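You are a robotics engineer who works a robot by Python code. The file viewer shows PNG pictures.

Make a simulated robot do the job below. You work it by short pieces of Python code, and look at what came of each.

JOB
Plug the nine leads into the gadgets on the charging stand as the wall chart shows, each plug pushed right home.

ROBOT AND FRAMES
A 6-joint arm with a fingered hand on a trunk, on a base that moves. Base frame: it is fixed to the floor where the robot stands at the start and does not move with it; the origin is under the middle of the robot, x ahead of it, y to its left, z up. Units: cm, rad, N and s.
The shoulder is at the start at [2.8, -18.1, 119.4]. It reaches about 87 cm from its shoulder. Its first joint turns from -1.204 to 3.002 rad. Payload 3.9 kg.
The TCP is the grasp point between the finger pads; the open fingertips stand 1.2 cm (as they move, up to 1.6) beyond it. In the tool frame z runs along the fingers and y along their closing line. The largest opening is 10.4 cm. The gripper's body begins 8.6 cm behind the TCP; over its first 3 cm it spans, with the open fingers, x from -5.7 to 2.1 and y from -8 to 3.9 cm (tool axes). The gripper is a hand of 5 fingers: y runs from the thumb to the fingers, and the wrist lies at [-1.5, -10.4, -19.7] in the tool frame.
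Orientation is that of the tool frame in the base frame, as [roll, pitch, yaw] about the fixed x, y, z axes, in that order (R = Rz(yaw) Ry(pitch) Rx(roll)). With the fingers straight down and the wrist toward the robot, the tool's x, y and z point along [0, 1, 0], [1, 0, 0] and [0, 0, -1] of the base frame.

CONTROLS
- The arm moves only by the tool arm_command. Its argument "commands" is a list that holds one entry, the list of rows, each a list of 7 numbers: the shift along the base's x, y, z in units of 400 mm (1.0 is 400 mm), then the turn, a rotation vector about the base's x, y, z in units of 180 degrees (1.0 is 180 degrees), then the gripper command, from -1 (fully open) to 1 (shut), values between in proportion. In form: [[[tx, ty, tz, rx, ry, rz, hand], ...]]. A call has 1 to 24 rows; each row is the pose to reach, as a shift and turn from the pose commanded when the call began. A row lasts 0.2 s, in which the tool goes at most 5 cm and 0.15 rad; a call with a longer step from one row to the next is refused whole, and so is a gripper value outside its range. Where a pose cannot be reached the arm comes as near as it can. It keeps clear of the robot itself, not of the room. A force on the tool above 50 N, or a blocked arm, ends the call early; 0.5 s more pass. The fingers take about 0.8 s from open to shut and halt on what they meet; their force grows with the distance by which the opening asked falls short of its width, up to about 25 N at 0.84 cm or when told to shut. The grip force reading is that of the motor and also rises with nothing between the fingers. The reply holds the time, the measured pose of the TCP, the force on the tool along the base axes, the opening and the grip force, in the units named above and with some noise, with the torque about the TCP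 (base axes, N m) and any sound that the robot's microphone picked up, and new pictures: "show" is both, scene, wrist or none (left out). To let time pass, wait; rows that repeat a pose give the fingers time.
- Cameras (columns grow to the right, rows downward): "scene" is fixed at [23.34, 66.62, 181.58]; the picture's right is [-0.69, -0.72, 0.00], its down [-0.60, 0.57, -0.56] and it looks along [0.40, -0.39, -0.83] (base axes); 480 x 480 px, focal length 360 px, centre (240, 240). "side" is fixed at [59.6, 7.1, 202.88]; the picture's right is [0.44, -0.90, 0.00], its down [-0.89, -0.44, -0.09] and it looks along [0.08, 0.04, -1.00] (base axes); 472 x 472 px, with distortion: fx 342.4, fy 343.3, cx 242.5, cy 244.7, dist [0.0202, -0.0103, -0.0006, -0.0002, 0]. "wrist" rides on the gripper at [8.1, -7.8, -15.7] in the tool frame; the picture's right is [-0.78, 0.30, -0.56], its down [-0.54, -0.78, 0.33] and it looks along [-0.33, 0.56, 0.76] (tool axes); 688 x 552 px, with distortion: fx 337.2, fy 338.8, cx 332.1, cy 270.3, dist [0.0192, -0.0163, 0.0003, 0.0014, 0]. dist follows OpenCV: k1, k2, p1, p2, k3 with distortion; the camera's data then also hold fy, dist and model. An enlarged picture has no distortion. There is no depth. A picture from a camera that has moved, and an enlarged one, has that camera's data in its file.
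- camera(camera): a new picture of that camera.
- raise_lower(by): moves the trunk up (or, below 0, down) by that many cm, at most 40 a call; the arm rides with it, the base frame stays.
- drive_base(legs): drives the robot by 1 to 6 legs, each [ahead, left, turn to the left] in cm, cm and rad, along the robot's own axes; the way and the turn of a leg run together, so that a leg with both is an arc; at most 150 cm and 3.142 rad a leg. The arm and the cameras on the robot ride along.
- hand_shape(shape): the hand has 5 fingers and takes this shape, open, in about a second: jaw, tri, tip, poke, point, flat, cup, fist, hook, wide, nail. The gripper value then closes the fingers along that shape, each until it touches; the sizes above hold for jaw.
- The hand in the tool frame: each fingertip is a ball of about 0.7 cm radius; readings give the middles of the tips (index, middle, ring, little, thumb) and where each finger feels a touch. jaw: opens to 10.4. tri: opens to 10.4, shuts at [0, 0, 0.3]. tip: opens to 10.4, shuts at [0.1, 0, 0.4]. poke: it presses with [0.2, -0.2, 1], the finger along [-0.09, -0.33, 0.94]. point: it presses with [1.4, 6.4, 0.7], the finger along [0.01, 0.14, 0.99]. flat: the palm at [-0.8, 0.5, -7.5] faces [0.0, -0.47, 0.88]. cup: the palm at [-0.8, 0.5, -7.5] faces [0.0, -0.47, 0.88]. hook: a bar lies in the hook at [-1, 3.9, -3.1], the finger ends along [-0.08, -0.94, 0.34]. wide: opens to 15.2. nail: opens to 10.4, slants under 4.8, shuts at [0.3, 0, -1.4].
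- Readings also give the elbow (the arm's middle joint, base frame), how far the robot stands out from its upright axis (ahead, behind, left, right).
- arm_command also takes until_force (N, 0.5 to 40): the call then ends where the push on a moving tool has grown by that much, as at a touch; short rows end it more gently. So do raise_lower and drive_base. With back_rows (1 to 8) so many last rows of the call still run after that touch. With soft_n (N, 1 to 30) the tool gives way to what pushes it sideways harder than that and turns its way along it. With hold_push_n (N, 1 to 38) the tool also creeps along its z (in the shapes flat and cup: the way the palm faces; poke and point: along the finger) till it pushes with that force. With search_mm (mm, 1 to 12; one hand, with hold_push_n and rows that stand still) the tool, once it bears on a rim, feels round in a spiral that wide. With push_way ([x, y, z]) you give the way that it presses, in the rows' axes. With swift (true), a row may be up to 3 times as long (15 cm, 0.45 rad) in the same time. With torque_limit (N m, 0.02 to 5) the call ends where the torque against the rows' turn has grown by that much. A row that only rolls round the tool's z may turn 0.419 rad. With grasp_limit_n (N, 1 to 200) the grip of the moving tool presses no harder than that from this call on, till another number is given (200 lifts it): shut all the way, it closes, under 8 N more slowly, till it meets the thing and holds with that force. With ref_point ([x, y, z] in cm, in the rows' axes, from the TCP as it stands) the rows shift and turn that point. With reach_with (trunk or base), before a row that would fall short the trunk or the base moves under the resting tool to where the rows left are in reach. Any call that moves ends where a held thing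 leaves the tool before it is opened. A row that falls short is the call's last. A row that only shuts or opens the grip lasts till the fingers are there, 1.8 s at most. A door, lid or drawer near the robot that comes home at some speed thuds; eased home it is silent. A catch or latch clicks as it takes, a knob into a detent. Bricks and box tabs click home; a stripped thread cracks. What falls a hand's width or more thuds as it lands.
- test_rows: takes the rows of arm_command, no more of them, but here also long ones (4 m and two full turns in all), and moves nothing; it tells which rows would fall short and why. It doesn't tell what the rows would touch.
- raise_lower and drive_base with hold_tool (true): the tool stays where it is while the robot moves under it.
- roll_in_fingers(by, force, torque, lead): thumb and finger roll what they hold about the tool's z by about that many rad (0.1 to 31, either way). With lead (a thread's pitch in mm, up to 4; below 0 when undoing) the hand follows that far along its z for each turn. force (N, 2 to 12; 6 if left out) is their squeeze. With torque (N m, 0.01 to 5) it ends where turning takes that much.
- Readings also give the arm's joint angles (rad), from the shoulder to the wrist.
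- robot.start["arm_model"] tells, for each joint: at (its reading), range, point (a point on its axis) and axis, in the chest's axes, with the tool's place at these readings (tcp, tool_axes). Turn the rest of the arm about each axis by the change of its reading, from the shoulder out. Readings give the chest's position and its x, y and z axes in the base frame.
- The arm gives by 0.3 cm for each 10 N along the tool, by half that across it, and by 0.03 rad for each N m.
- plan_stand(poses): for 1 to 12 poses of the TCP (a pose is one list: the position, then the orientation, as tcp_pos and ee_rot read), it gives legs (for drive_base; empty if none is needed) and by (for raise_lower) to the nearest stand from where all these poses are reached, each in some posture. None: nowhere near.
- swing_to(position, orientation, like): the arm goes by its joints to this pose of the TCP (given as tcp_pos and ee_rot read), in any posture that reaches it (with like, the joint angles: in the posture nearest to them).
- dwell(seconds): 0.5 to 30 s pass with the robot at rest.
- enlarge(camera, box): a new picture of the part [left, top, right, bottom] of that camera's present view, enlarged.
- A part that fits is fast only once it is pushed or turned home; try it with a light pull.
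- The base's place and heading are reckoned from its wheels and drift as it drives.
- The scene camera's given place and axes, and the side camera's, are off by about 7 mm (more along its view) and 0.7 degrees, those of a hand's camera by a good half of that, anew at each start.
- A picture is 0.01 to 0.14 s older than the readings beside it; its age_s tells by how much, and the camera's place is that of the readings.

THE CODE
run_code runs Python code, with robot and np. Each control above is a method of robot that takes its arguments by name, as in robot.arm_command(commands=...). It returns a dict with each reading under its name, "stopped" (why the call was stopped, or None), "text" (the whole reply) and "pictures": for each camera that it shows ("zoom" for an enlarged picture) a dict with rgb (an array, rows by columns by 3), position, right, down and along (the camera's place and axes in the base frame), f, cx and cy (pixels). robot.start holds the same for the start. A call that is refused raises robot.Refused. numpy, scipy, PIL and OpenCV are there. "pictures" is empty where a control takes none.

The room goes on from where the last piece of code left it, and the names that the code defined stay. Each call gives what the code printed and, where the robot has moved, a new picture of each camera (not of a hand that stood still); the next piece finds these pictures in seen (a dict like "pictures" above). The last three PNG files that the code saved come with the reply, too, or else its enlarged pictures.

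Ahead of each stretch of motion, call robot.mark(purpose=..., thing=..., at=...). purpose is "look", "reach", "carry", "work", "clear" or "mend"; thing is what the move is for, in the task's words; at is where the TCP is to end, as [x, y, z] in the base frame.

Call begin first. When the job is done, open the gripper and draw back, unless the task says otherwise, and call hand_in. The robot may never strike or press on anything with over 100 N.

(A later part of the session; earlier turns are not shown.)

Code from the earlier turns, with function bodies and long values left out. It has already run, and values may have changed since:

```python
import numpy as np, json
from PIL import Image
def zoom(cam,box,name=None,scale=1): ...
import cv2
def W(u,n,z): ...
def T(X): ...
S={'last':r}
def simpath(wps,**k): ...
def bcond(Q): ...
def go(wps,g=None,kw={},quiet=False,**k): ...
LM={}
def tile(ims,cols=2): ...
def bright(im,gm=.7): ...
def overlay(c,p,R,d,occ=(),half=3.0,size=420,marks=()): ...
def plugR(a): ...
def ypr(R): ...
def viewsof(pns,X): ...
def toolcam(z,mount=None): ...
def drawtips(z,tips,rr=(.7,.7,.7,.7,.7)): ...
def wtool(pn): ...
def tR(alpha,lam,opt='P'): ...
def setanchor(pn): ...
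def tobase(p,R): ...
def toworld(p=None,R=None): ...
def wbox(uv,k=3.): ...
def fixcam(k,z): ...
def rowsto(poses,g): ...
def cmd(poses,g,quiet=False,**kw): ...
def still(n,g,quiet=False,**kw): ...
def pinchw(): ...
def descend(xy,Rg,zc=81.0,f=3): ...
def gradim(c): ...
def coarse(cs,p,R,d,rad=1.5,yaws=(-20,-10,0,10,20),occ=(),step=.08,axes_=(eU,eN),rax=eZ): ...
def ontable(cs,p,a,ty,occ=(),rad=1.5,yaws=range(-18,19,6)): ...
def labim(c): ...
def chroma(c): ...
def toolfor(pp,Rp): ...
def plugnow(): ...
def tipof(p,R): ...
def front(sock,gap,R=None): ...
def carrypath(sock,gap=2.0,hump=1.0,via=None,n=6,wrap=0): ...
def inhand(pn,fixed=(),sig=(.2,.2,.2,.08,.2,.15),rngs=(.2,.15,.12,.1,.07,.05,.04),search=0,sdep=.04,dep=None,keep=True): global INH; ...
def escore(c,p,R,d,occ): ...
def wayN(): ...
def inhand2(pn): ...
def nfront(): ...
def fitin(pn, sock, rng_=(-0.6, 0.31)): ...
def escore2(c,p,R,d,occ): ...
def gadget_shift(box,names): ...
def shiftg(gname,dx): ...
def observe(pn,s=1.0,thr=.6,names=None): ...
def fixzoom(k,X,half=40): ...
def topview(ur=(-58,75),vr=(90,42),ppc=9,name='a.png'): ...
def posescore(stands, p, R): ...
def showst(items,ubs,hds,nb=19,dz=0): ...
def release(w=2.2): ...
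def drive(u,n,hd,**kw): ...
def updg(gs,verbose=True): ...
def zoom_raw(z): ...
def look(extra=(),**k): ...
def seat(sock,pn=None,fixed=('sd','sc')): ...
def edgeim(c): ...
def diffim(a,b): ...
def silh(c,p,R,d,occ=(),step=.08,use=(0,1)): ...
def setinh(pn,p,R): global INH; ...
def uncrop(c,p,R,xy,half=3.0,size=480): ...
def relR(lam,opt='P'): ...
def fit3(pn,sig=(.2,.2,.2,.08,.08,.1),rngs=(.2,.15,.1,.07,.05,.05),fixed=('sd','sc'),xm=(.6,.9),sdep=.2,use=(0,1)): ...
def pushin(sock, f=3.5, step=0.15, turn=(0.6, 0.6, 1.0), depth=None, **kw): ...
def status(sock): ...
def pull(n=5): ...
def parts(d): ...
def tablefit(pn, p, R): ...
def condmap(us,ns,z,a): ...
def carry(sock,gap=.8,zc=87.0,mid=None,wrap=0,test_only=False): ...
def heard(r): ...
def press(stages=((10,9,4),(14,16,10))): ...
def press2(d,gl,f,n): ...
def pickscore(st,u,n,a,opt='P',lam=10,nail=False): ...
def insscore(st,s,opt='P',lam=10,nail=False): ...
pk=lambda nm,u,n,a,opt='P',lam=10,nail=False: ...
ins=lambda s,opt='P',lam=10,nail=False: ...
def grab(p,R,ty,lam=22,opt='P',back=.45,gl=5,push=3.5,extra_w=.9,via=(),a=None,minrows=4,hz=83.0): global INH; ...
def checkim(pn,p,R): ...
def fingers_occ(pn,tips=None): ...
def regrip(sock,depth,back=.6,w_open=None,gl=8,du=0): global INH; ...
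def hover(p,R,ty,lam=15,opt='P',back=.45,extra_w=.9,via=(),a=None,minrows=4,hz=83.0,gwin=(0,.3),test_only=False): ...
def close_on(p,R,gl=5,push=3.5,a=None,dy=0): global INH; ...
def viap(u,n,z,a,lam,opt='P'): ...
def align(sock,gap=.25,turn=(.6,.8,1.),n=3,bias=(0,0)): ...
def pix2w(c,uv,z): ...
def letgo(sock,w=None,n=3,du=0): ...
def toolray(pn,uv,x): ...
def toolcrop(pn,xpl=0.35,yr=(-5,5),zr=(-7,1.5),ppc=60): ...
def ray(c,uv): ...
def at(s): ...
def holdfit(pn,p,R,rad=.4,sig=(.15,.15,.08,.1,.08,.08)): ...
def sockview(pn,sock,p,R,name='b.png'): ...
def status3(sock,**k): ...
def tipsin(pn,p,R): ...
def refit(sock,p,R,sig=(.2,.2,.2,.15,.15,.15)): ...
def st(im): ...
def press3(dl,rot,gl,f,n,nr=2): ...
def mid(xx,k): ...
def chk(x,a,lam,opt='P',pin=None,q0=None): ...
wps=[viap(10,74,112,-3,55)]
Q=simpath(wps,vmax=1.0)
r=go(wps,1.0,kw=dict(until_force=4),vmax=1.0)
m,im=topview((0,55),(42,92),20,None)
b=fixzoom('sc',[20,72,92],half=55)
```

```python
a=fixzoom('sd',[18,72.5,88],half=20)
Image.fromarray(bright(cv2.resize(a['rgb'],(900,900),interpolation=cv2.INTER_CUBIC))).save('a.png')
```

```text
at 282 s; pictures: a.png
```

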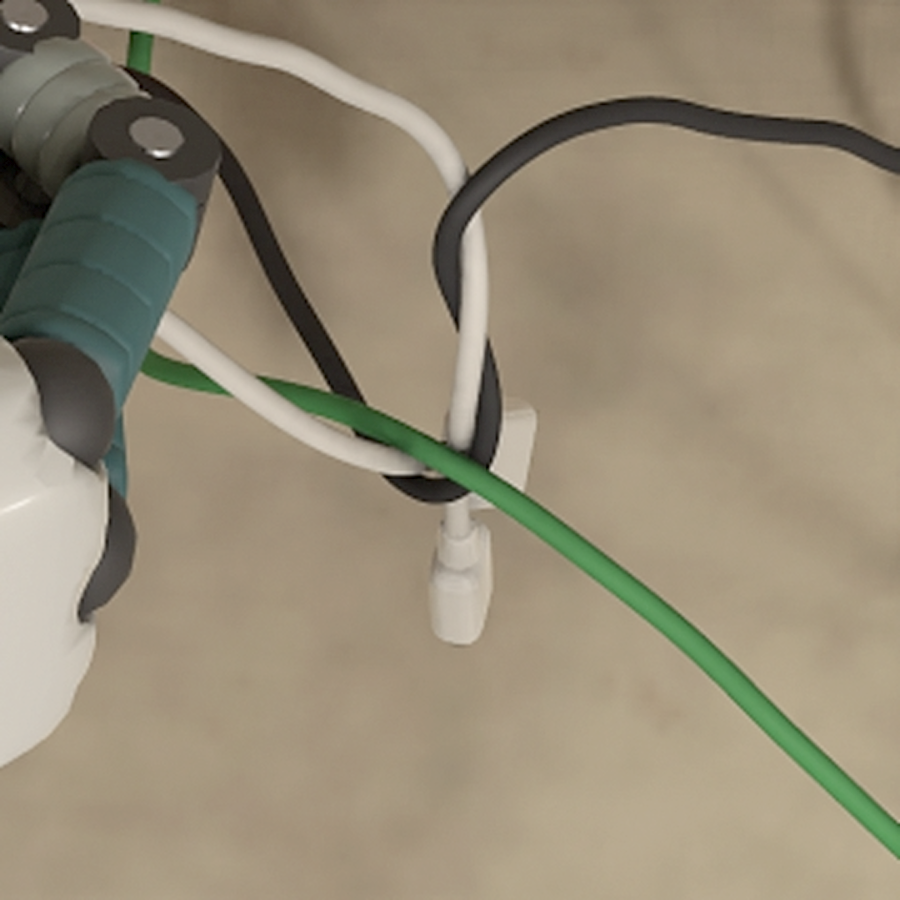

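```python
robot.mark(purpose='carry',thing='white lead 3, drawn out of the tangle by its loop',at=list(W(6,76,119)))
wps=[viap(6,75,120,3,62)]
Q=simpath(wps,vmax=1.0); print(bcond(Q).max())
r=go(wps,1.0,kw=dict(until_force=3.5),vmax=1.0); print(r['fingertips'])
m,im=topview((-5,50),(42,92),20,None); b=fixzoom('sc',[15,72,95],half=60)
Image.fromarray(bright(im)).save('a.png'); Image.fromarray(bright(cv2.resize(b['rgb'],(900,900),interpolation=cv2.INTER_CUBIC))).save('b.png')
```

```text
rows 10 err 0.0001 margin 0.27 min|j6| 1.69 maxstep 0.02 end [ 0.834 -0.132  2.07  -0.816 -1.689  1.425]
-0.3680188519721521
t 285.9 tcp [  5.816  75.859 119.22 ] F [ 1.122 -0.975 -2.8  ] w 0.0 gf 11.8 q [ 0.836 -0.155  2.082 -0.845 -1.684  1.407] stop None
    ["joints allow a turn about the tool's z of: [0.349, -1.92]"]
[[0.44, 0.19, -1.42], [-0.84, -0.18, -5.86], [-2.48, -0.48, -6.58], [-3.7, -0.54, -7.04], [0.28, -1.03, -1.45]]
at 286 s; pictures: scene, wrist, side, a.png, b.png
```

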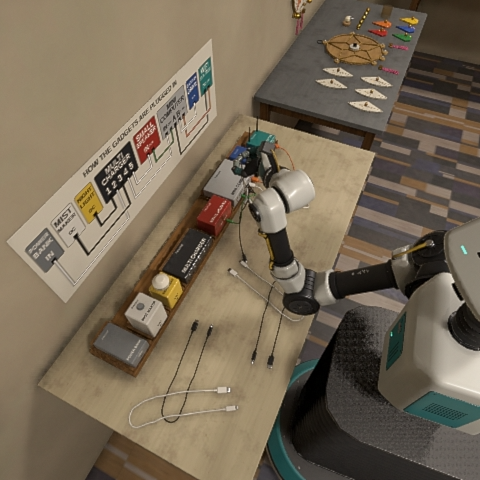

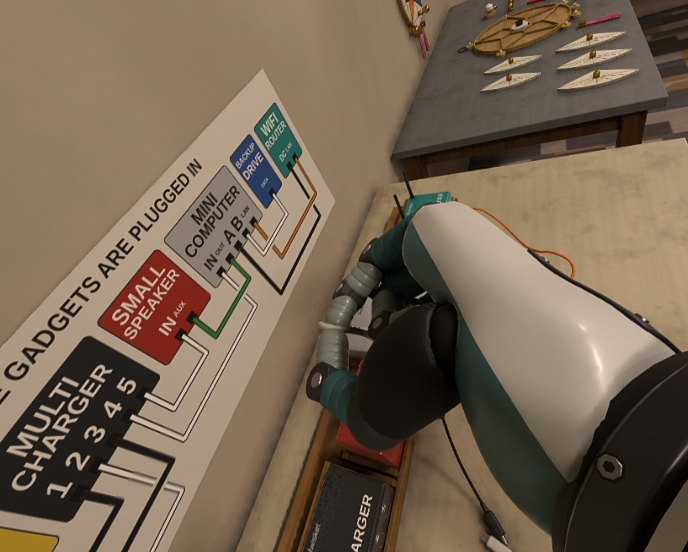

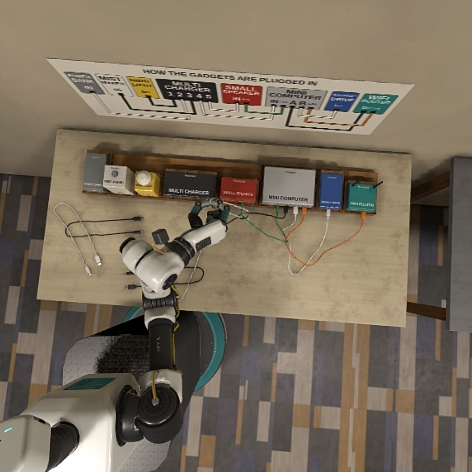

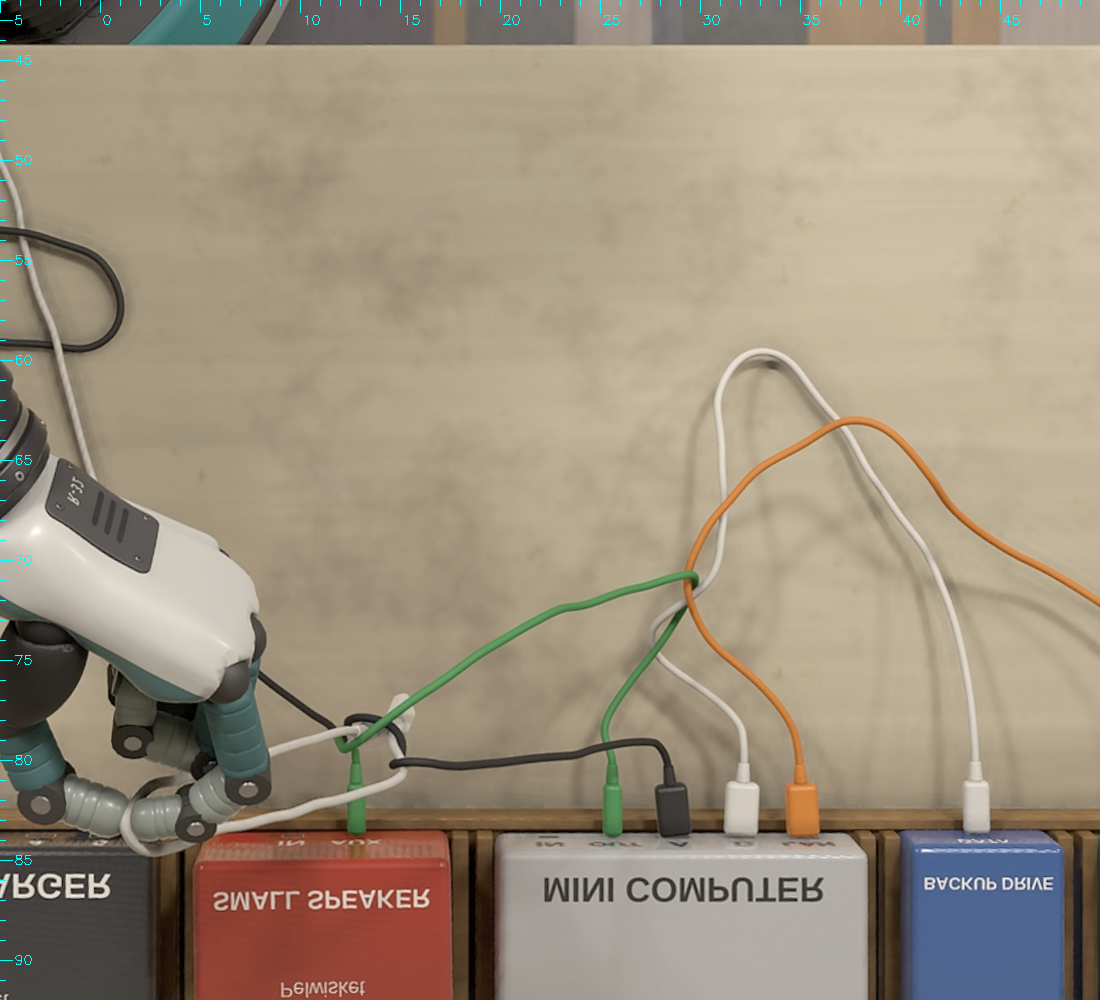

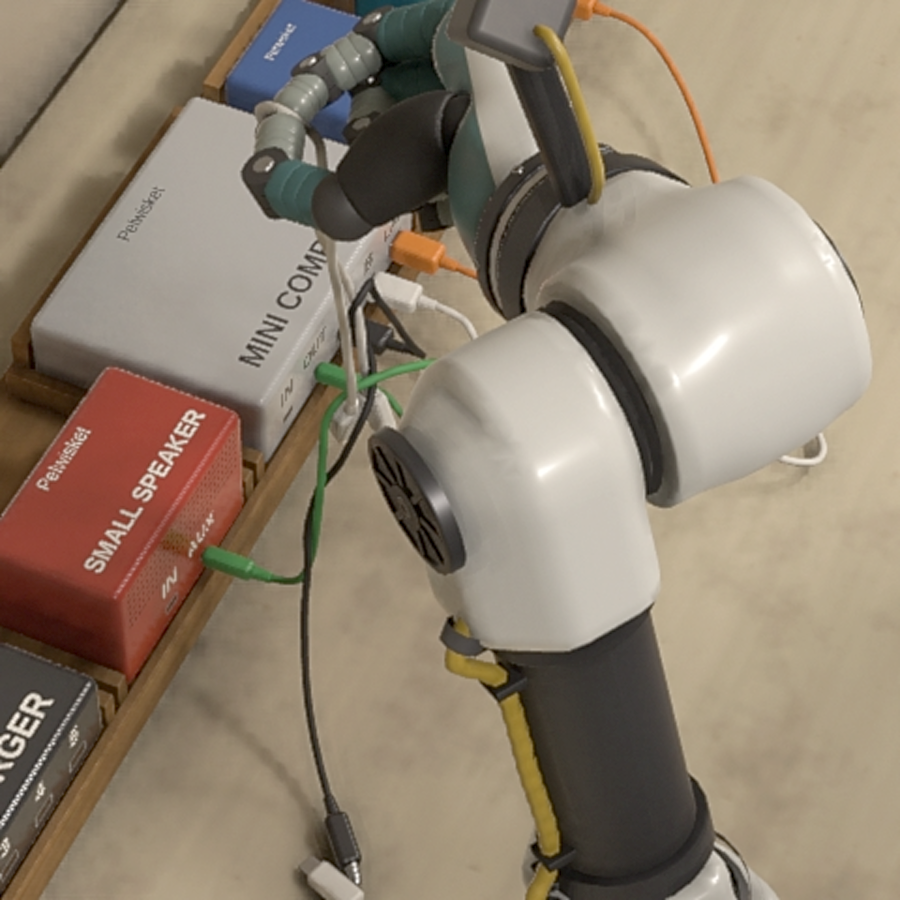

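```python
a=fixzoom('sd',[13.5,76,96],half=16); b=fixzoom('sc',[13.5,76,96],half=20)
Image.fromarray(tile([bright(cv2.resize(x['rgb'],(800,800),interpolation=cv2.INTER_CUBIC)) for x in (a,b)],2)).save('a.png')
print(a['rgb'].shape,b['rgb'].shape)
```

```text
(472, 472, 3) (480, 480, 3)
at 286 s; pictures: a.png
```

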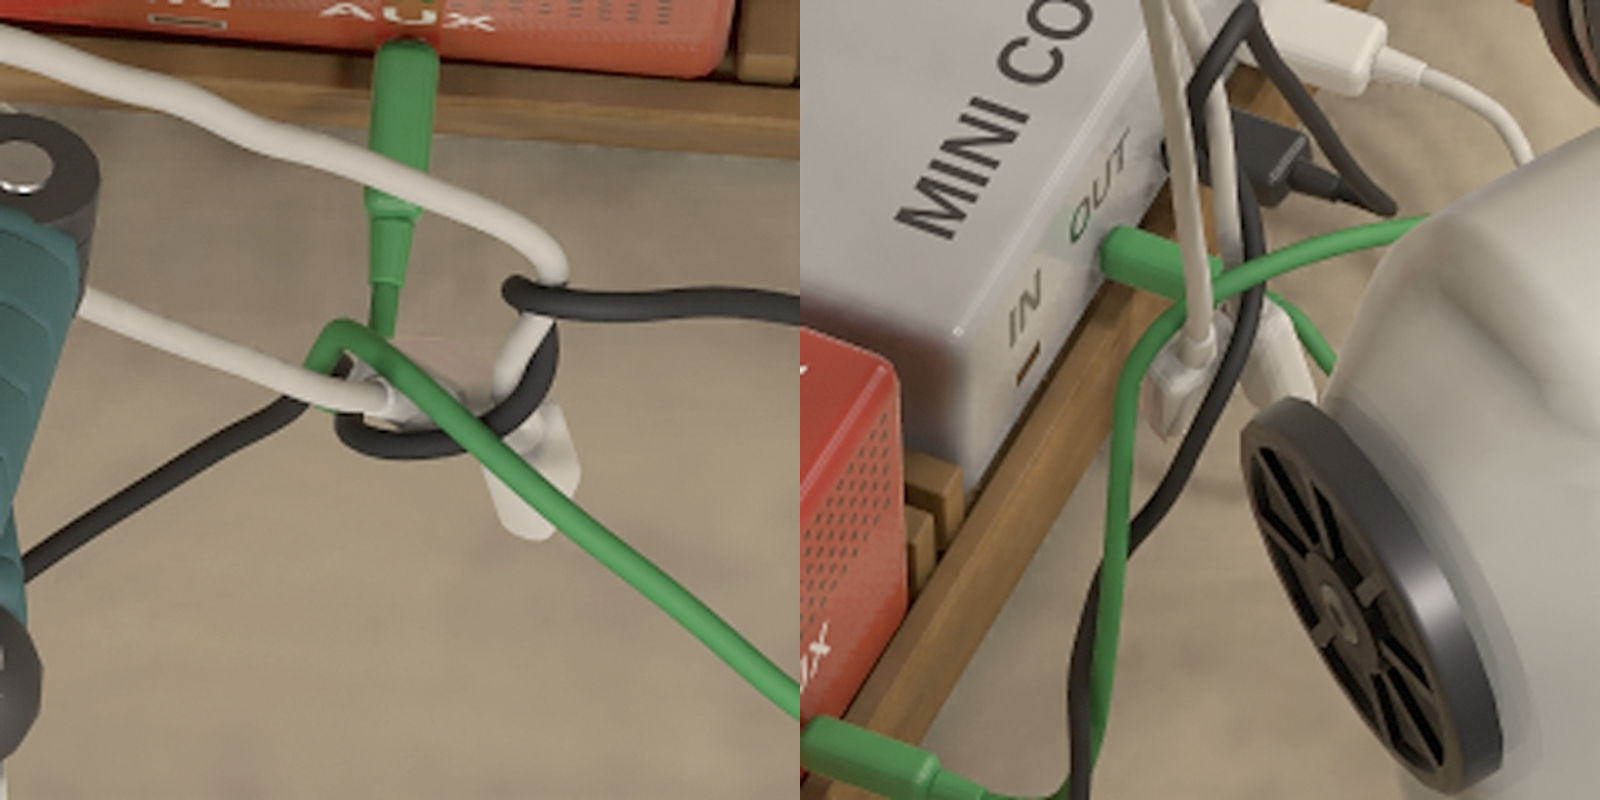

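```python
for x in ([8,68,124],[10,66,126]):
    print(x)
    for lam in (62,70,80):
        print('  lam',lam,' '.join('%4d:%5.2f/%5.2f'%((a,)+(lambda r_: (r_[1] if r_[0]<2e-3 else -1,r_[2]))(chk(x,a,lam))) for a in (-30,-20,-10,0,10,20)))
print(T(S['last']['elbow']))
```

```text
[8, 68, 124]
  lam 62  -30: 0.17/-0.45  -20: 0.17/-0.40  -10: 0.21/-0.35    0: 0.11/-0.30   10:-1.00/-0.24   20:-1.00/-0.16
  lam 70  -30: 0.13/-0.43  -20: 0.13/-0.38  -10: 0.17/-0.33    0: 0.21/-0.29   10: 0.11/-0.22   20: 0.02/-0.14
  lam 80  -30: 0.11/-0.42  -20: 0.11/-0.36  -10: 0.14/-0.32    0: 0.16/-0.28   10: 0.06/-0.21   20:-1.00/-0.13
[10, 66, 126]
  lam 62  -30: 0.17/-0.44  -20: 0.16/-0.39  -10: 0.10/-0.34    0:-1.00/-0.28   10:-1.00/-0.21   20:-1.00/-0.11
  lam 70  -30: 0.20/-0.42  -20: 0.21/-0.36  -10: 0.24/-0.32    0: 0.11/-0.26   10:-1.00/-0.18   20:-1.00/-0.08
  lam 80  -30: 0.17/-0.41  -20: 0.18/-0.35  -10: 0.21/-0.30    0: 0.10/-0.24   10: 0.00/-0.16   20:-1.00/-0.00
[-9.598 48.448 98.46 ]
at 286 s; pictures: none, as the robot has not moved
```

```python
robot.mark(purpose='carry',thing='white lead 3, drawn out of the tangle by its loop',at=list(W(9,68,124)))
wps=[viap(8.5,70,121,-3,65),viap(10,66.5,125.5,-10,68)]
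Q=simpath(wps,vmax=1.0); print(bcond(Q).max())
r=go(wps,1.0,kw=dict(until_force=3.0),vmax=1.0); print(r['fingertips'],pinchw())
a=fixzoom('sd',[14,72,99],half=45); b=fixzoom('sc',[14,72,99],half=45)
Image.fromarray(tile([bright(cv2.resize(x['rgb'],(800,800),interpolation=cv2.INTER_CUBIC)) for x in (a,b)],2)).save('a.png')
```

```text
rows 12 err 0.0000 margin 0.22 min|j6| 1.69 maxstep 0.03 end [ 0.933 -0.119  2.227 -1.047 -1.792  1.334]
-0.31737394976292965
t 291.8 tcp [  9.732  67.632 124.11 ] F [ 1.141  1.272 -3.1  ] w 0.0 gf 12.2 q [ 0.93  -0.157  2.238 -1.073 -1.78   1.312] stop stopped in row 12: the force on the tool changed by as much as was asked; the commanded pose now lies on the row's line, as far along as the tool got
    ["joints allow a turn about the tool's z of: [0.175, -0.873]", "stopped in row 12: the force on the tool changed by as much as was asked; the commanded pose now lies on the row's line, as far along as the tool got"]
[[0.44, 0.19, -1.42], [-0.84, -0.18, -5.86], [-2.48, -0.48, -6.58], [-3.7, -0.54, -7.04], [0.28, -1.03, -1.45]] [  9.752  66.614 124.944]
at 292 s; pictures: scene, wrist, side, a.png
```

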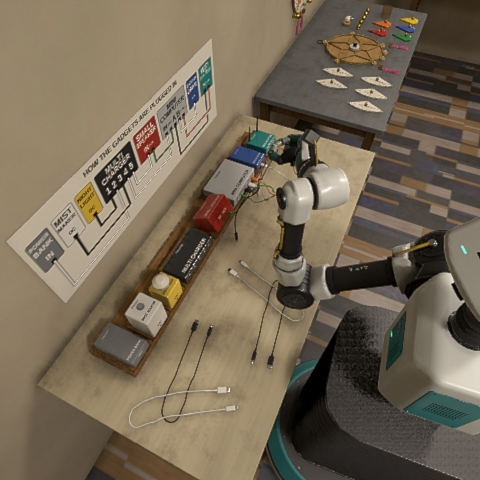

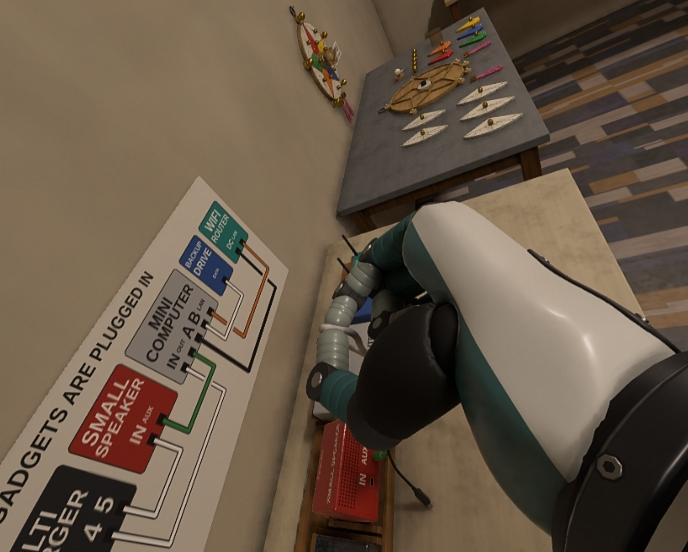

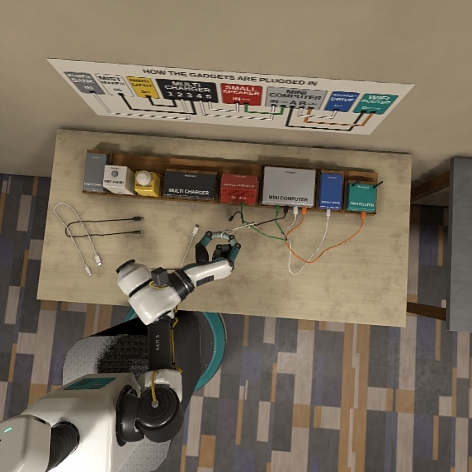

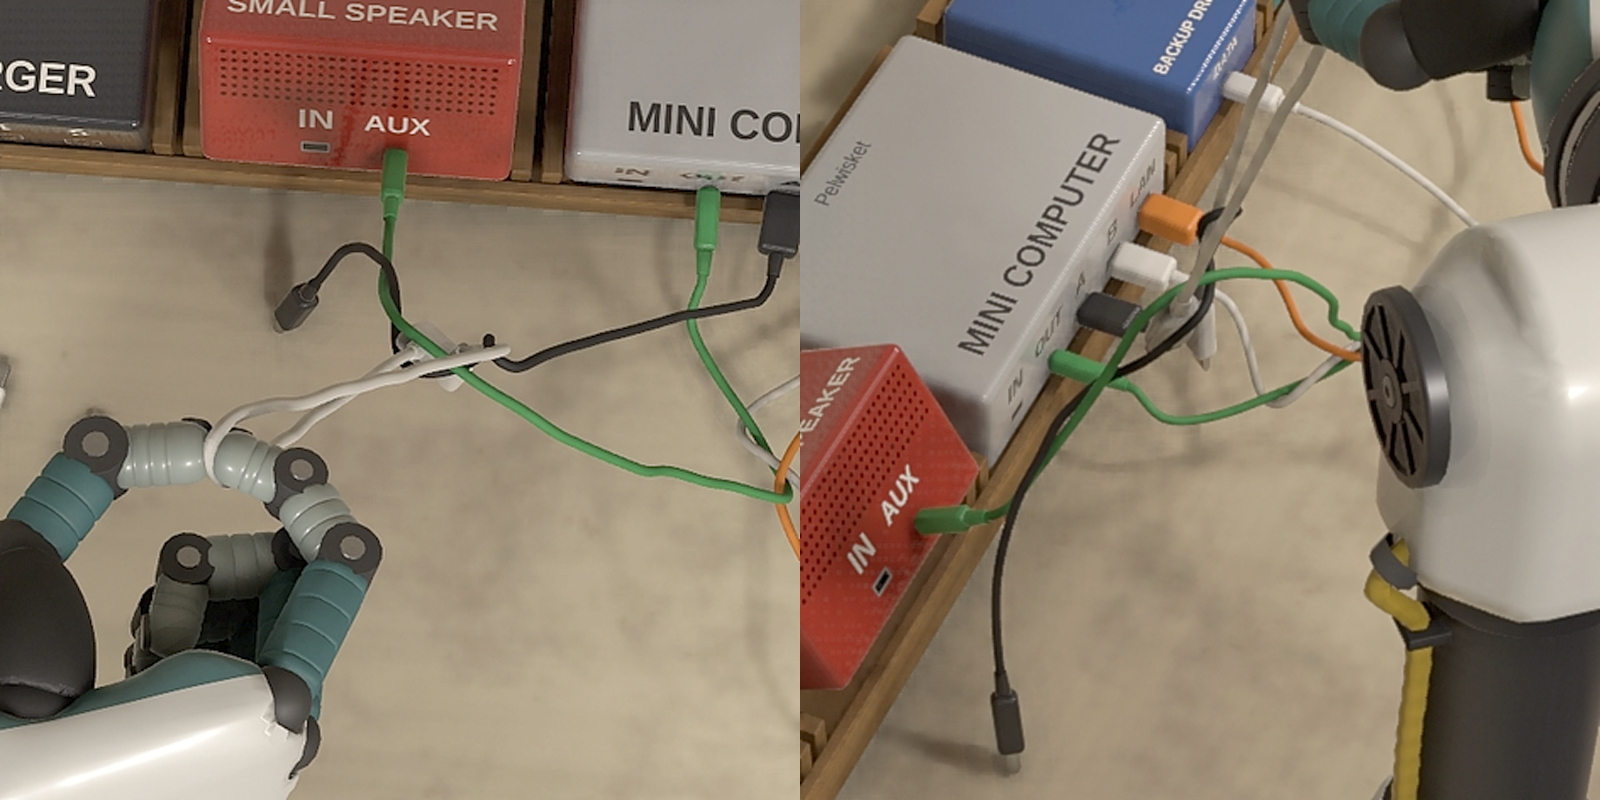

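```python
robot.mark(purpose='mend',thing='speaker tipped by the green cord; slacken it',at=list(W(9,71,118)))
wps=[viap(9,70,121,-4,65),viap(9,72,118.5,-3,62)]
r=go(wps,1.0,vmax=.8); print(r['fingertips'],pinchw(),heard(r))
updg(['SP','PC'])
a=fixzoom('sd',[14,76,94],half=45); b=fixzoom('sc',[14,76,94],half=45)
Image.fromarray(tile([bright(cv2.resize(x['rgb'],(800,800),interpolation=cv2.INTER_CUBIC)) for x in (a,b)],2)).save('a.png')
```

```text
t 294.9 tcp [  8.754  72.662 117.37 ] F [-0.175  0.927 -0.9  ] w 0.0 gf 11.5 q [ 0.761 -0.099  2.159 -0.888 -1.714  1.447] stop None
    ["joints allow a turn about the tool's z of: [0.349, -1.396]"]
[[0.49, 0.15, -1.45], [-0.84, -0.18, -5.86], [-2.48, -0.48, -6.58], [-3.7, -0.54, -7.04], [0.28, -1.03, -1.45]] [  8.961  71.72  118.33 ] []
SP not seen
PC shift [-0.014  0.07 ] turn -0.08 deg 4
at 297 s; pictures: scene, wrist, side, a.png
```

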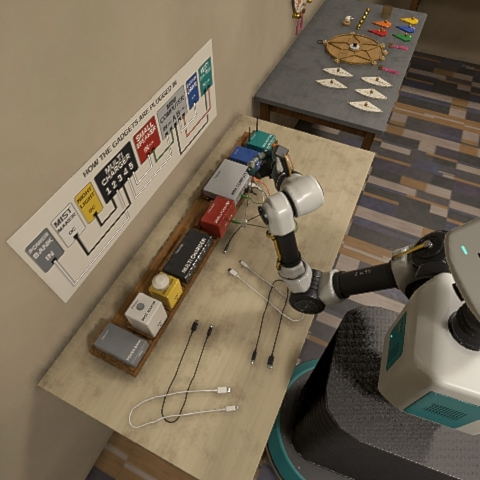

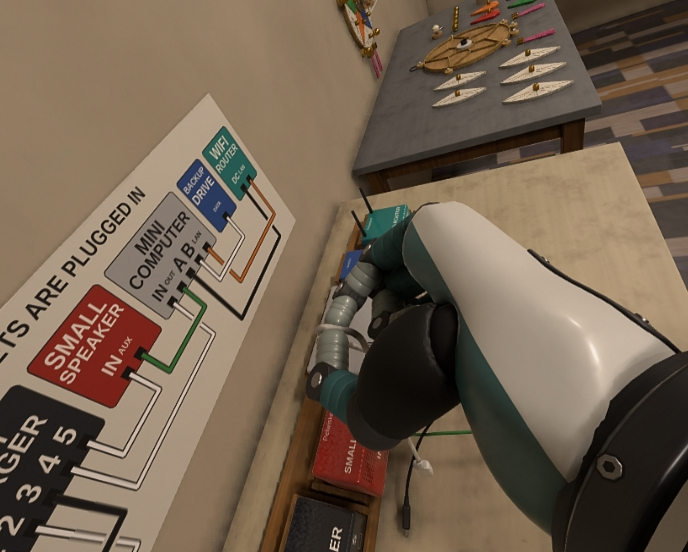

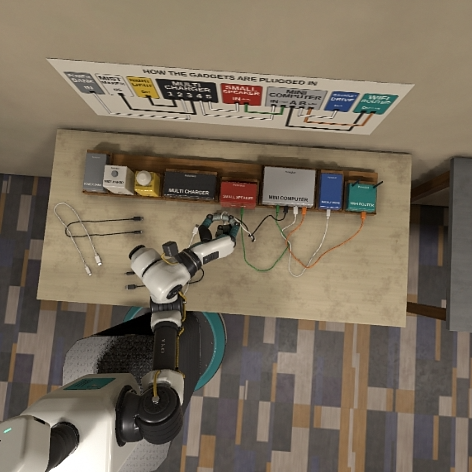

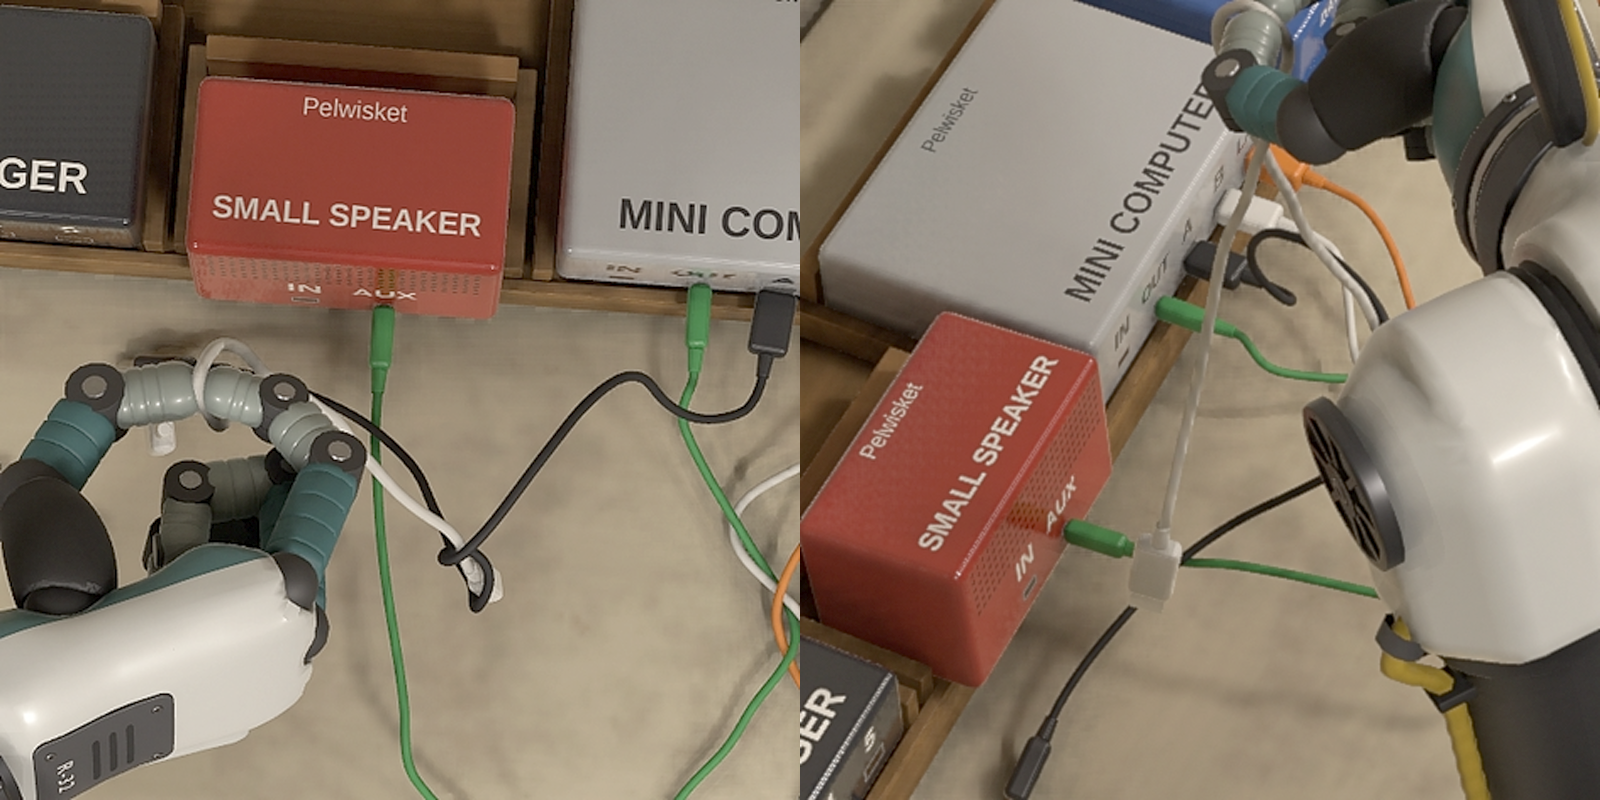

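```python
for x in ([2,70,117],[-3,68,116],[-6,70,115]):
    print(x)
    for lam in (55,62):
        print('  lam',lam,' '.join('%4d:%5.2f/%5.2f'%((a,)+(lambda r_: (r_[1] if r_[0]<2e-3 else -1,r_[2]))(chk(x,a,lam))) for a in (-20,-10,0,10,20,30)))
def tri(pts):
    A=np.zeros((3,3)); b=np.zeros(3)
    for c,uv in pts:
        o,v=ray(c,uv); M=np.eye(3)-np.outer(v,v); A+=M; b+=M@o
    return np.linalg.solve(A,b)
s1=a['rgb'].shape[0]/800; s2=b['rgb'].shape[0]/800
print('A plug',tri([(a,np.array([162,435])*s1),(b,np.array([353,570])*s2)]),'D plug',pix2w(b,np.array([228,770])*s2,80.8))
print('AUX plug',tri([(a,np.array([381,337])*s1),(b,np.array([300,537])*s2)]),'SIN',tri([(a,np.array([305,300])*s1),(b,np.array([230,588])*s2)]),LM['s_SIN']['X'])
```

```text
[2, 70, 117]
  lam 55  -20:-1.00/-0.40  -10:-1.00/-0.36    0:-1.00/-0.32   10: 0.08/-0.29   20: 0.13/-0.26   30: 0.02/-0.20
  lam 62  -20:-1.00/-0.40  -10:-1.00/-0.35    0:-1.00/-0.31   10: 0.04/-0.28   20: 0.14/-0.24   30: 0.06/-0.19
[-3, 68, 116]
  lam 55  -20:-1.00/-0.40  -10:-1.00/-0.37    0:-1.00/-0.32   10:-1.00/-0.28   20:-1.00/-0.25   30: 0.00/-0.23
  lam 62  -20:-1.00/-0.41  -10:-1.00/-0.36    0:-1.00/-0.32   10:-1.00/-0.28   20:-1.00/-0.24   30:-1.00/-0.21
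[-6, 70, 115]
  lam 55  -20:-1.00/-0.44  -10:-1.00/-0.41    0:-1.00/-0.36   10:-1.00/-0.32   20:-1.00/-0.29   30:-1.00/-0.26
  lam 62  -20:-1.00/-0.44  -10:-1.00/-0.39    0:-1.00/-0.34   10:-1.00/-0.31   20:-1.00/-0.28   30:-1.00/-0.25
A plug [ 5.655 73.978 95.089] D plug [ 4.736 78.876 80.8  ]
AUX plug [12.998 79.815 85.105] SIN [ 9.903 81.196 84.781] [ 9.791 83.045 84.253]
at 297 s; pictures: none, as the robot has not moved
```

```python
a2=fixzoom('sd',[16,71,96],half=12)
Image.fromarray(bright(cv2.resize(a2['rgb'],(800,800),interpolation=cv2.INTER_CUBIC))).save('a.png')
for x in ([9,72,124],[9,72,130],[4,72,126],[4,64,124],[12,55,120],[20,48,115]):
    print(x,round(np.linalg.norm(np.array(x)-[28.4,79,84.2]),1))
    for lam in (55,65,80):
        print('  lam',lam,' '.join('%4d:%5.2f/%5.2f'%((a,)+(lambda r_: (r_[1] if r_[0]<2e-3 else -1,r_[2]))(chk(x,a,lam))) for a in (-45,-30,-15,0,15,30)))
```

```text
[9, 72, 124] 44.8
  lam 55  -45: 0.00/-0.46  -30: 0.10/-0.51  -15: 0.12/-0.45    0: 0.05/-0.36   15:-1.00/-0.26   30:-1.00/-0.15
  lam 65  -45: 0.15/-0.47  -30: 0.23/-0.51  -15: 0.26/-0.42    0: 0.21/-0.34   15: 0.08/-0.23   30: 0.12/-0.11
  lam 80  -45: 0.24/-0.47  -30: 0.21/-0.46  -15: 0.23/-0.39    0: 0.29/-0.32   15: 0.15/-0.21   30: 0.07/-0.05
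[9, 72, 130] 50.2
  lam 55  -45:-1.00/-0.44  -30: 0.06/-0.50  -15: 0.07/-0.49    0:-1.00/-0.40   15:-1.00/-0.30   30:-1.00/-0.20
  lam 65  -45: 0.12/-0.46  -30: 0.22/-0.51  -15: 0.22/-0.46    0: 0.12/-0.37   15:-1.00/-0.26   30: 0.00/-0.15
  lam 80  -45: 0.25/-0.46  -30: 0.22/-0.48  -15: 0.24/-0.41    0: 0.35/-0.34   15: 0.22/-0.23   30: 0.12/-0.11
[4, 72, 126] 48.9
  lam 55  -45:-1.00/-0.43  -30: 0.11/-0.47  -15: 0.12/-0.45    0: 0.12/-0.39   15:-1.00/-0.32   30:-1.00/-0.23
  lam 65  -45: 0.13/-0.44  -30: 0.08/-0.47  -15: 0.07/-0.42    0: 0.13/-0.36   15: 0.12/-0.29   30:-1.00/-0.19
  lam 80  -45: 0.11/-0.44  -30: 0.05/-0.47  -15: 0.03/-0.39    0: 0.08/-0.33   15: 0.20/-0.27   30: 0.09/-0.18
[4, 64, 124] 49.0
  lam 55  -45: 0.04/-0.44  -30: 0.00/-0.37  -15:-1.00/-0.32    0: 0.06/-0.28   15:-1.00/-0.24   30:-1.00/-0.16
  lam 65  -45: 0.01/-0.41  -30:-1.00/-0.37  -15:-1.00/-0.30    0:-1.00/-0.25   15:-1.00/-0.21   30:-1.00/-0.13
  lam 80  -45:-1.00/-0.42  -30:-1.00/-0.37  -15:-1.00/-0.30    0:-1.00/-0.23   15:-1.00/-0.21   30:-1.00/-0.12
[12, 55, 120] 46.1
  lam 55  -45: 0.02/-0.34  -30: 0.04/-0.26  -15:-1.00/-0.22    0:-1.00/-0.20   15:-1.00/ 0.03   30:-1.00/ 0.06
  lam 65  -45: 0.20/-0.31  -30: 0.08/-0.24  -15:-1.00/-0.21    0:-1.00/-0.19   15:-1.00/-0.05   30:-1.00/-0.04
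  lam 80  -45: 0.13/-0.30  -30: 0.03/-0.22  -15:-1.00/-0.22    0:-1.00/-0.19   15:-1.00/-0.03   30:-1.00/-0.03
[20, 48, 115] 44.5
  lam 55  -45:-1.00/-0.21  -30:-1.00/-0.16  -15:-1.00/-0.06    0:-1.00/-0.05   15:-1.00/-0.06   30:-1.00/ 0.05
  lam 65  -45:-1.00/-0.20  -30:-1.00/-0.12  -15:-1.00/ 0.02    0:-1.00/-0.04   15:-1.00/-0.03   30:-1.00/ 0.04
  lam 80  -45:-1.00/-0.21  -30:-1.00/-0.02  -15:-1.00/-0.08    0:-1.00/-0.07   15:-1.00/-0.07   30:-1.00/-0.05
at 299 s; pictures: a.png
```

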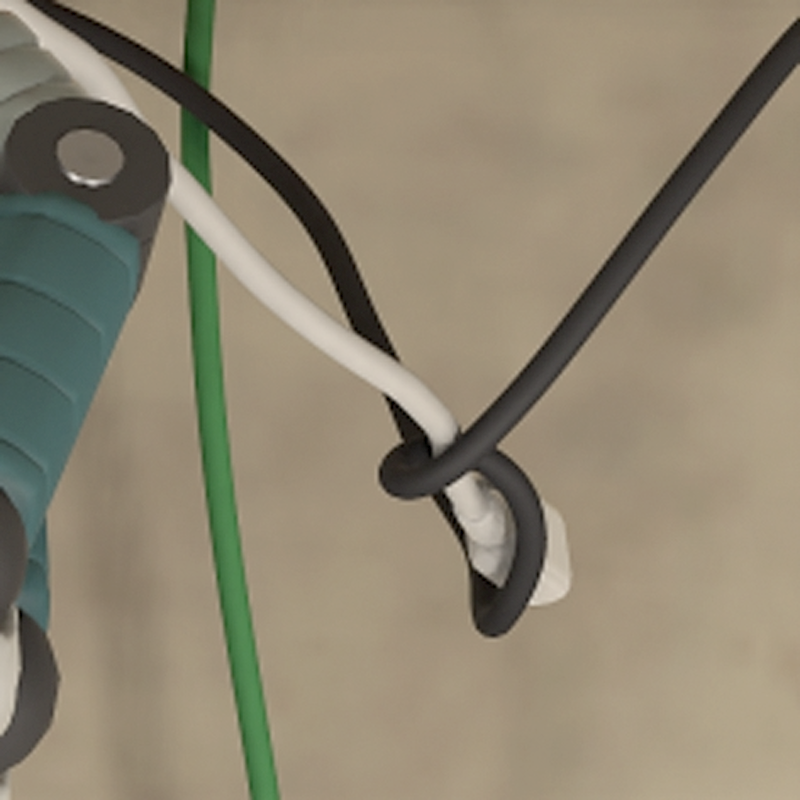

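```python
robot.mark(purpose='carry',thing='white lead 3, drawn out of the black coil',at=list(W(8,73,131)))
wps=[viap(8.5,73,124,-10,66),viap(8,73.5,132,-14,72)]
Q=simpath(wps,vmax=1.0); print(bcond(Q).max())
r=go(wps,1.0,kw=dict(until_force=2.2),vmax=1.0); print(r['fingertips'],pinchw(),heard(r))
updg(['PC'])
a=fixzoom('sd',[16,74,100],half=50); b=fixzoom('sc',[16,74,100],half=55)
Image.fromarray(tile([bright(cv2.resize(x['rgb'],(800,800),interpolation=cv2.INTER_CUBIC)) for x in (a,b)],2)).save('a.png')
```

```text
rows 15 err 0.0001 margin 0.24 min|j6| 1.67 maxstep 0.03 end [ 1.12  -0.157  1.869 -1.127 -1.667  1.543]
-0.34448896744930924
t 305.1 tcp [  8.186  74.59  131.49 ] F [ 0.352  0.077 -0.8  ] w 0.0 gf 11.8 q [ 1.134 -0.168  1.869 -1.134 -1.676  1.522] stop None
    ["joints allow a turn about the tool's z of: [0.524, -3.491]"]
[[0.48, 0.19, -1.53], [-0.84, -0.18, -5.86], [-2.48, -0.48, -6.58], [-3.7, -0.54, -7.04], [0.28, -1.03, -1.45]] [  8.145  73.551 132.235] []
PC shift [-0.014  0.071] turn -0.08 deg 4
at 306 s; pictures: scene, wrist, side, a.png
```

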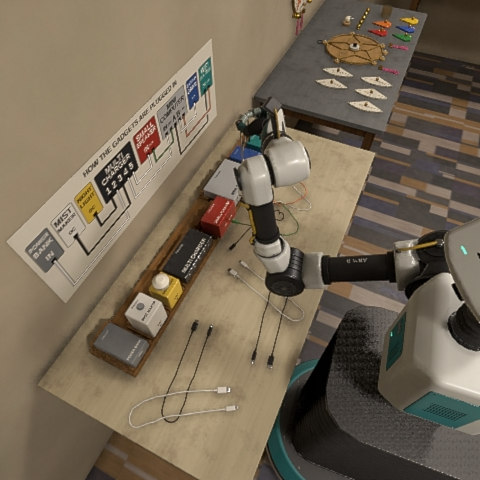

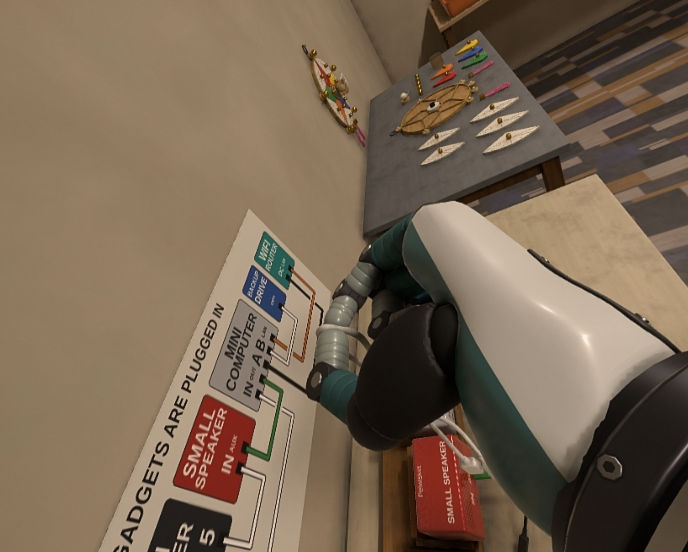

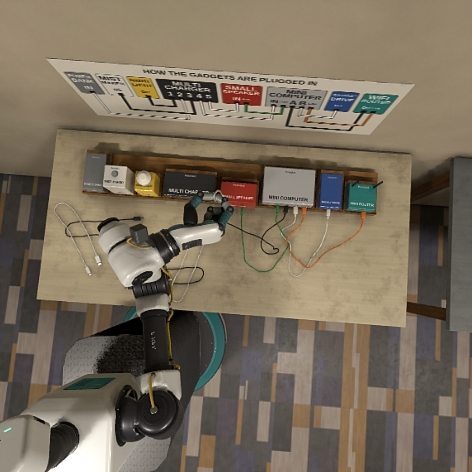

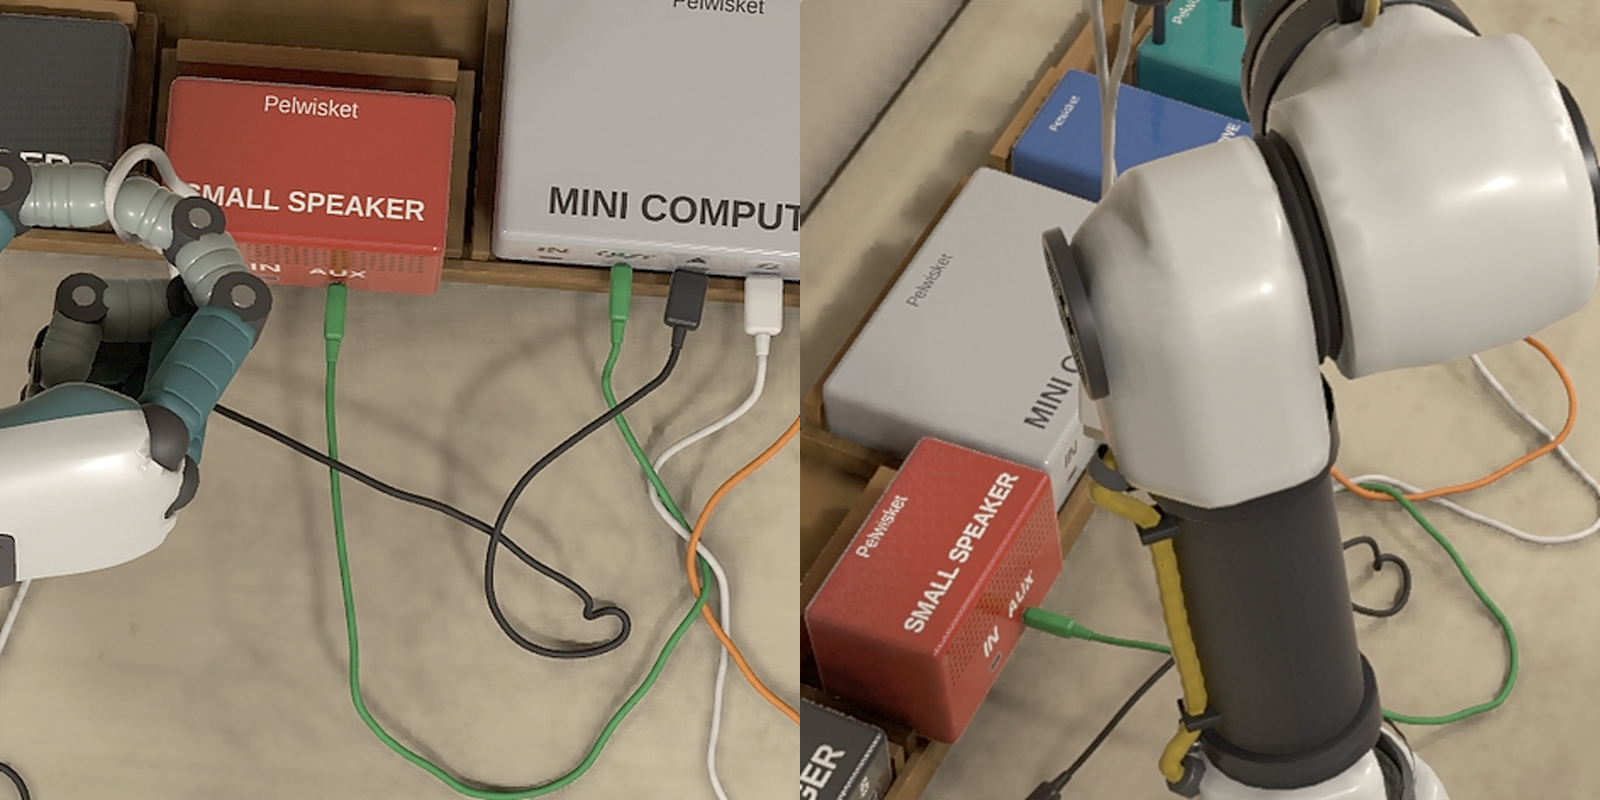

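```python
for x in ([8,63,112],[8,62,107],[13,59,101],[20,55,94],[27,52,88],[31,50,83]):
    print(x)
    for lam in (20,35,50,65):
        print('  lam',lam,' '.join('%4d:%5.2f/%5.2f'%((a,)+(lambda r_: (r_[1] if r_[0]<2e-3 else -1,r_[2]))(chk(x,a,lam,q0=np.array([.3,.3,0,1.9,-.3,-1.7,1.6])))) for a in (-45,-30,-15,0,15,30,45,60)))
a=zoom('wrist',[400,400,520,500]); Image.fromarray(bright(cv2.resize(a['rgb'],(840,700)))).save('a.png')
```

```text
[8, 63, 112]
  lam 20  -45:-1.00/-0.51  -30:-1.00/-0.49  -15:-1.00/-0.42    0:-1.00/-0.36   15:-1.00/-0.30   30:-1.00/-0.22   45:-1.00/-0.07   60:-1.00/ 0.02
  lam 35  -45:-1.00/-0.49  -30:-1.00/-0.41  -15:-1.00/-0.34    0:-1.00/-0.28   15:-1.00/-0.22   30:-1.00/-0.11   45:-1.00/ 0.03   60:-1.00/ 0.03
  lam 50  -45: 0.02/-0.43  -30: 0.11/-0.35  -15: 0.12/-0.29    0: 0.08/-0.24   15:-1.00/-0.17   30:-1.00/ 0.04   45:-1.00/-0.05   60:-1.00/ 0.04
  lam 65  -45: 0.09/-0.41  -30: 0.01/-0.33  -15: 0.01/-0.26    0: 0.00/-0.22   15:-1.00/-0.17   30:-1.00/ 0.06   45:-1.00/-0.07   60:-1.00/ 0.01
[8, 62, 107]
  lam 20  -45:-1.00/-0.51  -30:-1.00/-0.45  -15:-1.00/-0.38    0:-1.00/-0.32   15:-1.00/-0.26   30:-1.00/-0.18   45:-1.00/-0.03   60:-1.00/ 0.03
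  lam 35  -45:-1.00/-0.46  -30:-1.00/-0.38  -15: 0.00/-0.31    0:-1.00/-0.26   15:-1.00/-0.19   30:-1.00/-0.09   45:-1.00/ 0.07   60:-1.00/-0.03
  lam 50  -45: 0.08/-0.41  -30: 0.08/-0.33  -15: 0.08/-0.27    0: 0.04/-0.23   15:-1.00/-0.18   30:-1.00/ 0.05   45:-1.00/-0.07   60:-1.00/-0.06
  lam 65  -45: 0.07/-0.41  -30:-1.00/-0.33  -15:-1.00/-0.27    0:-1.00/-0.22   15:-1.00/-0.18   30:-1.00/ 0.05   45:-1.00/-0.07   60:-1.00/-0.02
[13, 59, 101]
  lam 20  -45:-1.00/-0.45  -30:-1.00/-0.38  -15:-1.00/-0.30    0:-1.00/-0.22   15:-1.00/-0.12   30:-1.00/ 0.02   45:-1.00/-0.04   60:-1.00/-0.05
  lam 35  -45:-1.00/-0.42  -30:-1.00/-0.34  -15:-1.00/-0.26    0:-1.00/-0.17   15:-1.00/ 0.01   30:-1.00/-0.04   45:-1.00/-0.05   60:-1.00/-0.07
  lam 50  -45: 0.05/-0.40  -30: 0.21/-0.33  -15: 0.10/-0.26    0:-1.00/-0.17   15:-1.00/ 0.05   30:-1.00/-0.06   45:-1.00/-0.09   60:-1.00/-0.07
  lam 65  -45: 0.25/-0.42  -30: 0.24/-0.35  -15: 0.11/-0.28    0:-1.00/-0.16   15:-1.00/ 0.02   30:-1.00/ 0.01   45:-1.00/-0.02   60:-1.00/-0.02
[20, 55, 94]
  lam 20  -45:-1.00/-0.28  -30:-1.00/-0.20  -15:-1.00/-0.09    0:-1.00/-0.06   15:-1.00/-0.04   30:-1.00/-0.02   45:-1.00/-0.05   60:-1.00/-0.06
  lam 35  -45:-1.00/-0.30  -30:-1.00/-0.21  -15: 0.00/-0.09    0:-1.00/-0.07   15:-1.00/-0.06   30:-1.00/-0.03   45:-1.00/-0.08   60:-1.00/-0.08
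  lam 50  -45: 0.01/-0.34  -30: 0.16/-0.25  -15: 0.08/-0.13    0:-1.00/ 0.03   15:-1.00/-0.05   30:-1.00/ 0.00   45:-1.00/ 0.01   60:-1.00/-0.02
  lam 65  -45: 0.24/-0.41  -30: 0.28/-0.31  -15: 0.17/-0.18    0:-1.00/ 0.02   15:-1.00/ 0.00   30:-1.00/ 0.02   45:-1.00/-0.11   60:-1.00/-0.07
[27, 52, 88]
  lam 20  -45:-1.00/-0.06  -30:-1.00/ 0.03  -15:-1.00/-0.09    0:-1.00/-0.04   15:-1.00/-0.02   30:-1.00/-0.02   45:-1.00/-0.07   60:-1.00/-0.09
  lam 35  -45:-1.00/-0.15  -30:-1.00/-0.00  -15:-1.00/-0.09    0:-1.00/-0.06   15:-1.00/ 0.02   30:-1.00/ 0.04   45:-1.00/-0.10   60:-1.00/-0.01
  lam 50  -45: 0.06/-0.24  -30: 0.09/-0.13  -15:-1.00/-0.07    0:-1.00/-0.07   15:-1.00/-0.08   30:-1.00/-0.02   45:-1.00/ 0.07   60:-1.00/ 0.06
  lam 65  -45: 0.07/-0.34  -30:-1.00/-0.24  -15:-1.00/-0.08    0:-1.00/-0.02   15:-1.00/-0.05   30:-1.00/ 0.12   45:-1.00/ 0.05   60:-1.00/ 0.06
[31, 50, 83]
  lam 20  -45:-1.00/-0.02  -30:-1.00/ 0.04  -15:-1.00/-0.07    0:-1.00/-0.08   15:-1.00/-0.03   30:-1.00/-0.10   45:-1.00/-0.06   60:-1.00/-0.01
  lam 35  -45: 0.01/-0.12  -30:-1.00/-0.00  -15:-1.00/-0.05    0:-1.00/-0.09   15:-1.00/-0.07   30:-1.00/-0.02   45:-1.00/ 0.09   60:-1.00/ 0.09
  lam 50  -45: 0.00/-0.23  -30:-1.00/-0.14  -15:-1.00/-0.03    0:-1.00/ 0.00   15:-1.00/-0.07   30:-1.00/-0.06   45:-1.00/-0.09   60:-1.00/ 0.03
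  lam 65  -45:-1.00/-0.35  -30:-1.00/-0.27  -15:-1.00/-0.16    0:-1.00/ 0.00   15:-1.00/ 0.06   30:-1.00/-0.17   45:-1.00/-0.00   60:-1.00/ 0.07
at 306 s; pictures: a.png
```

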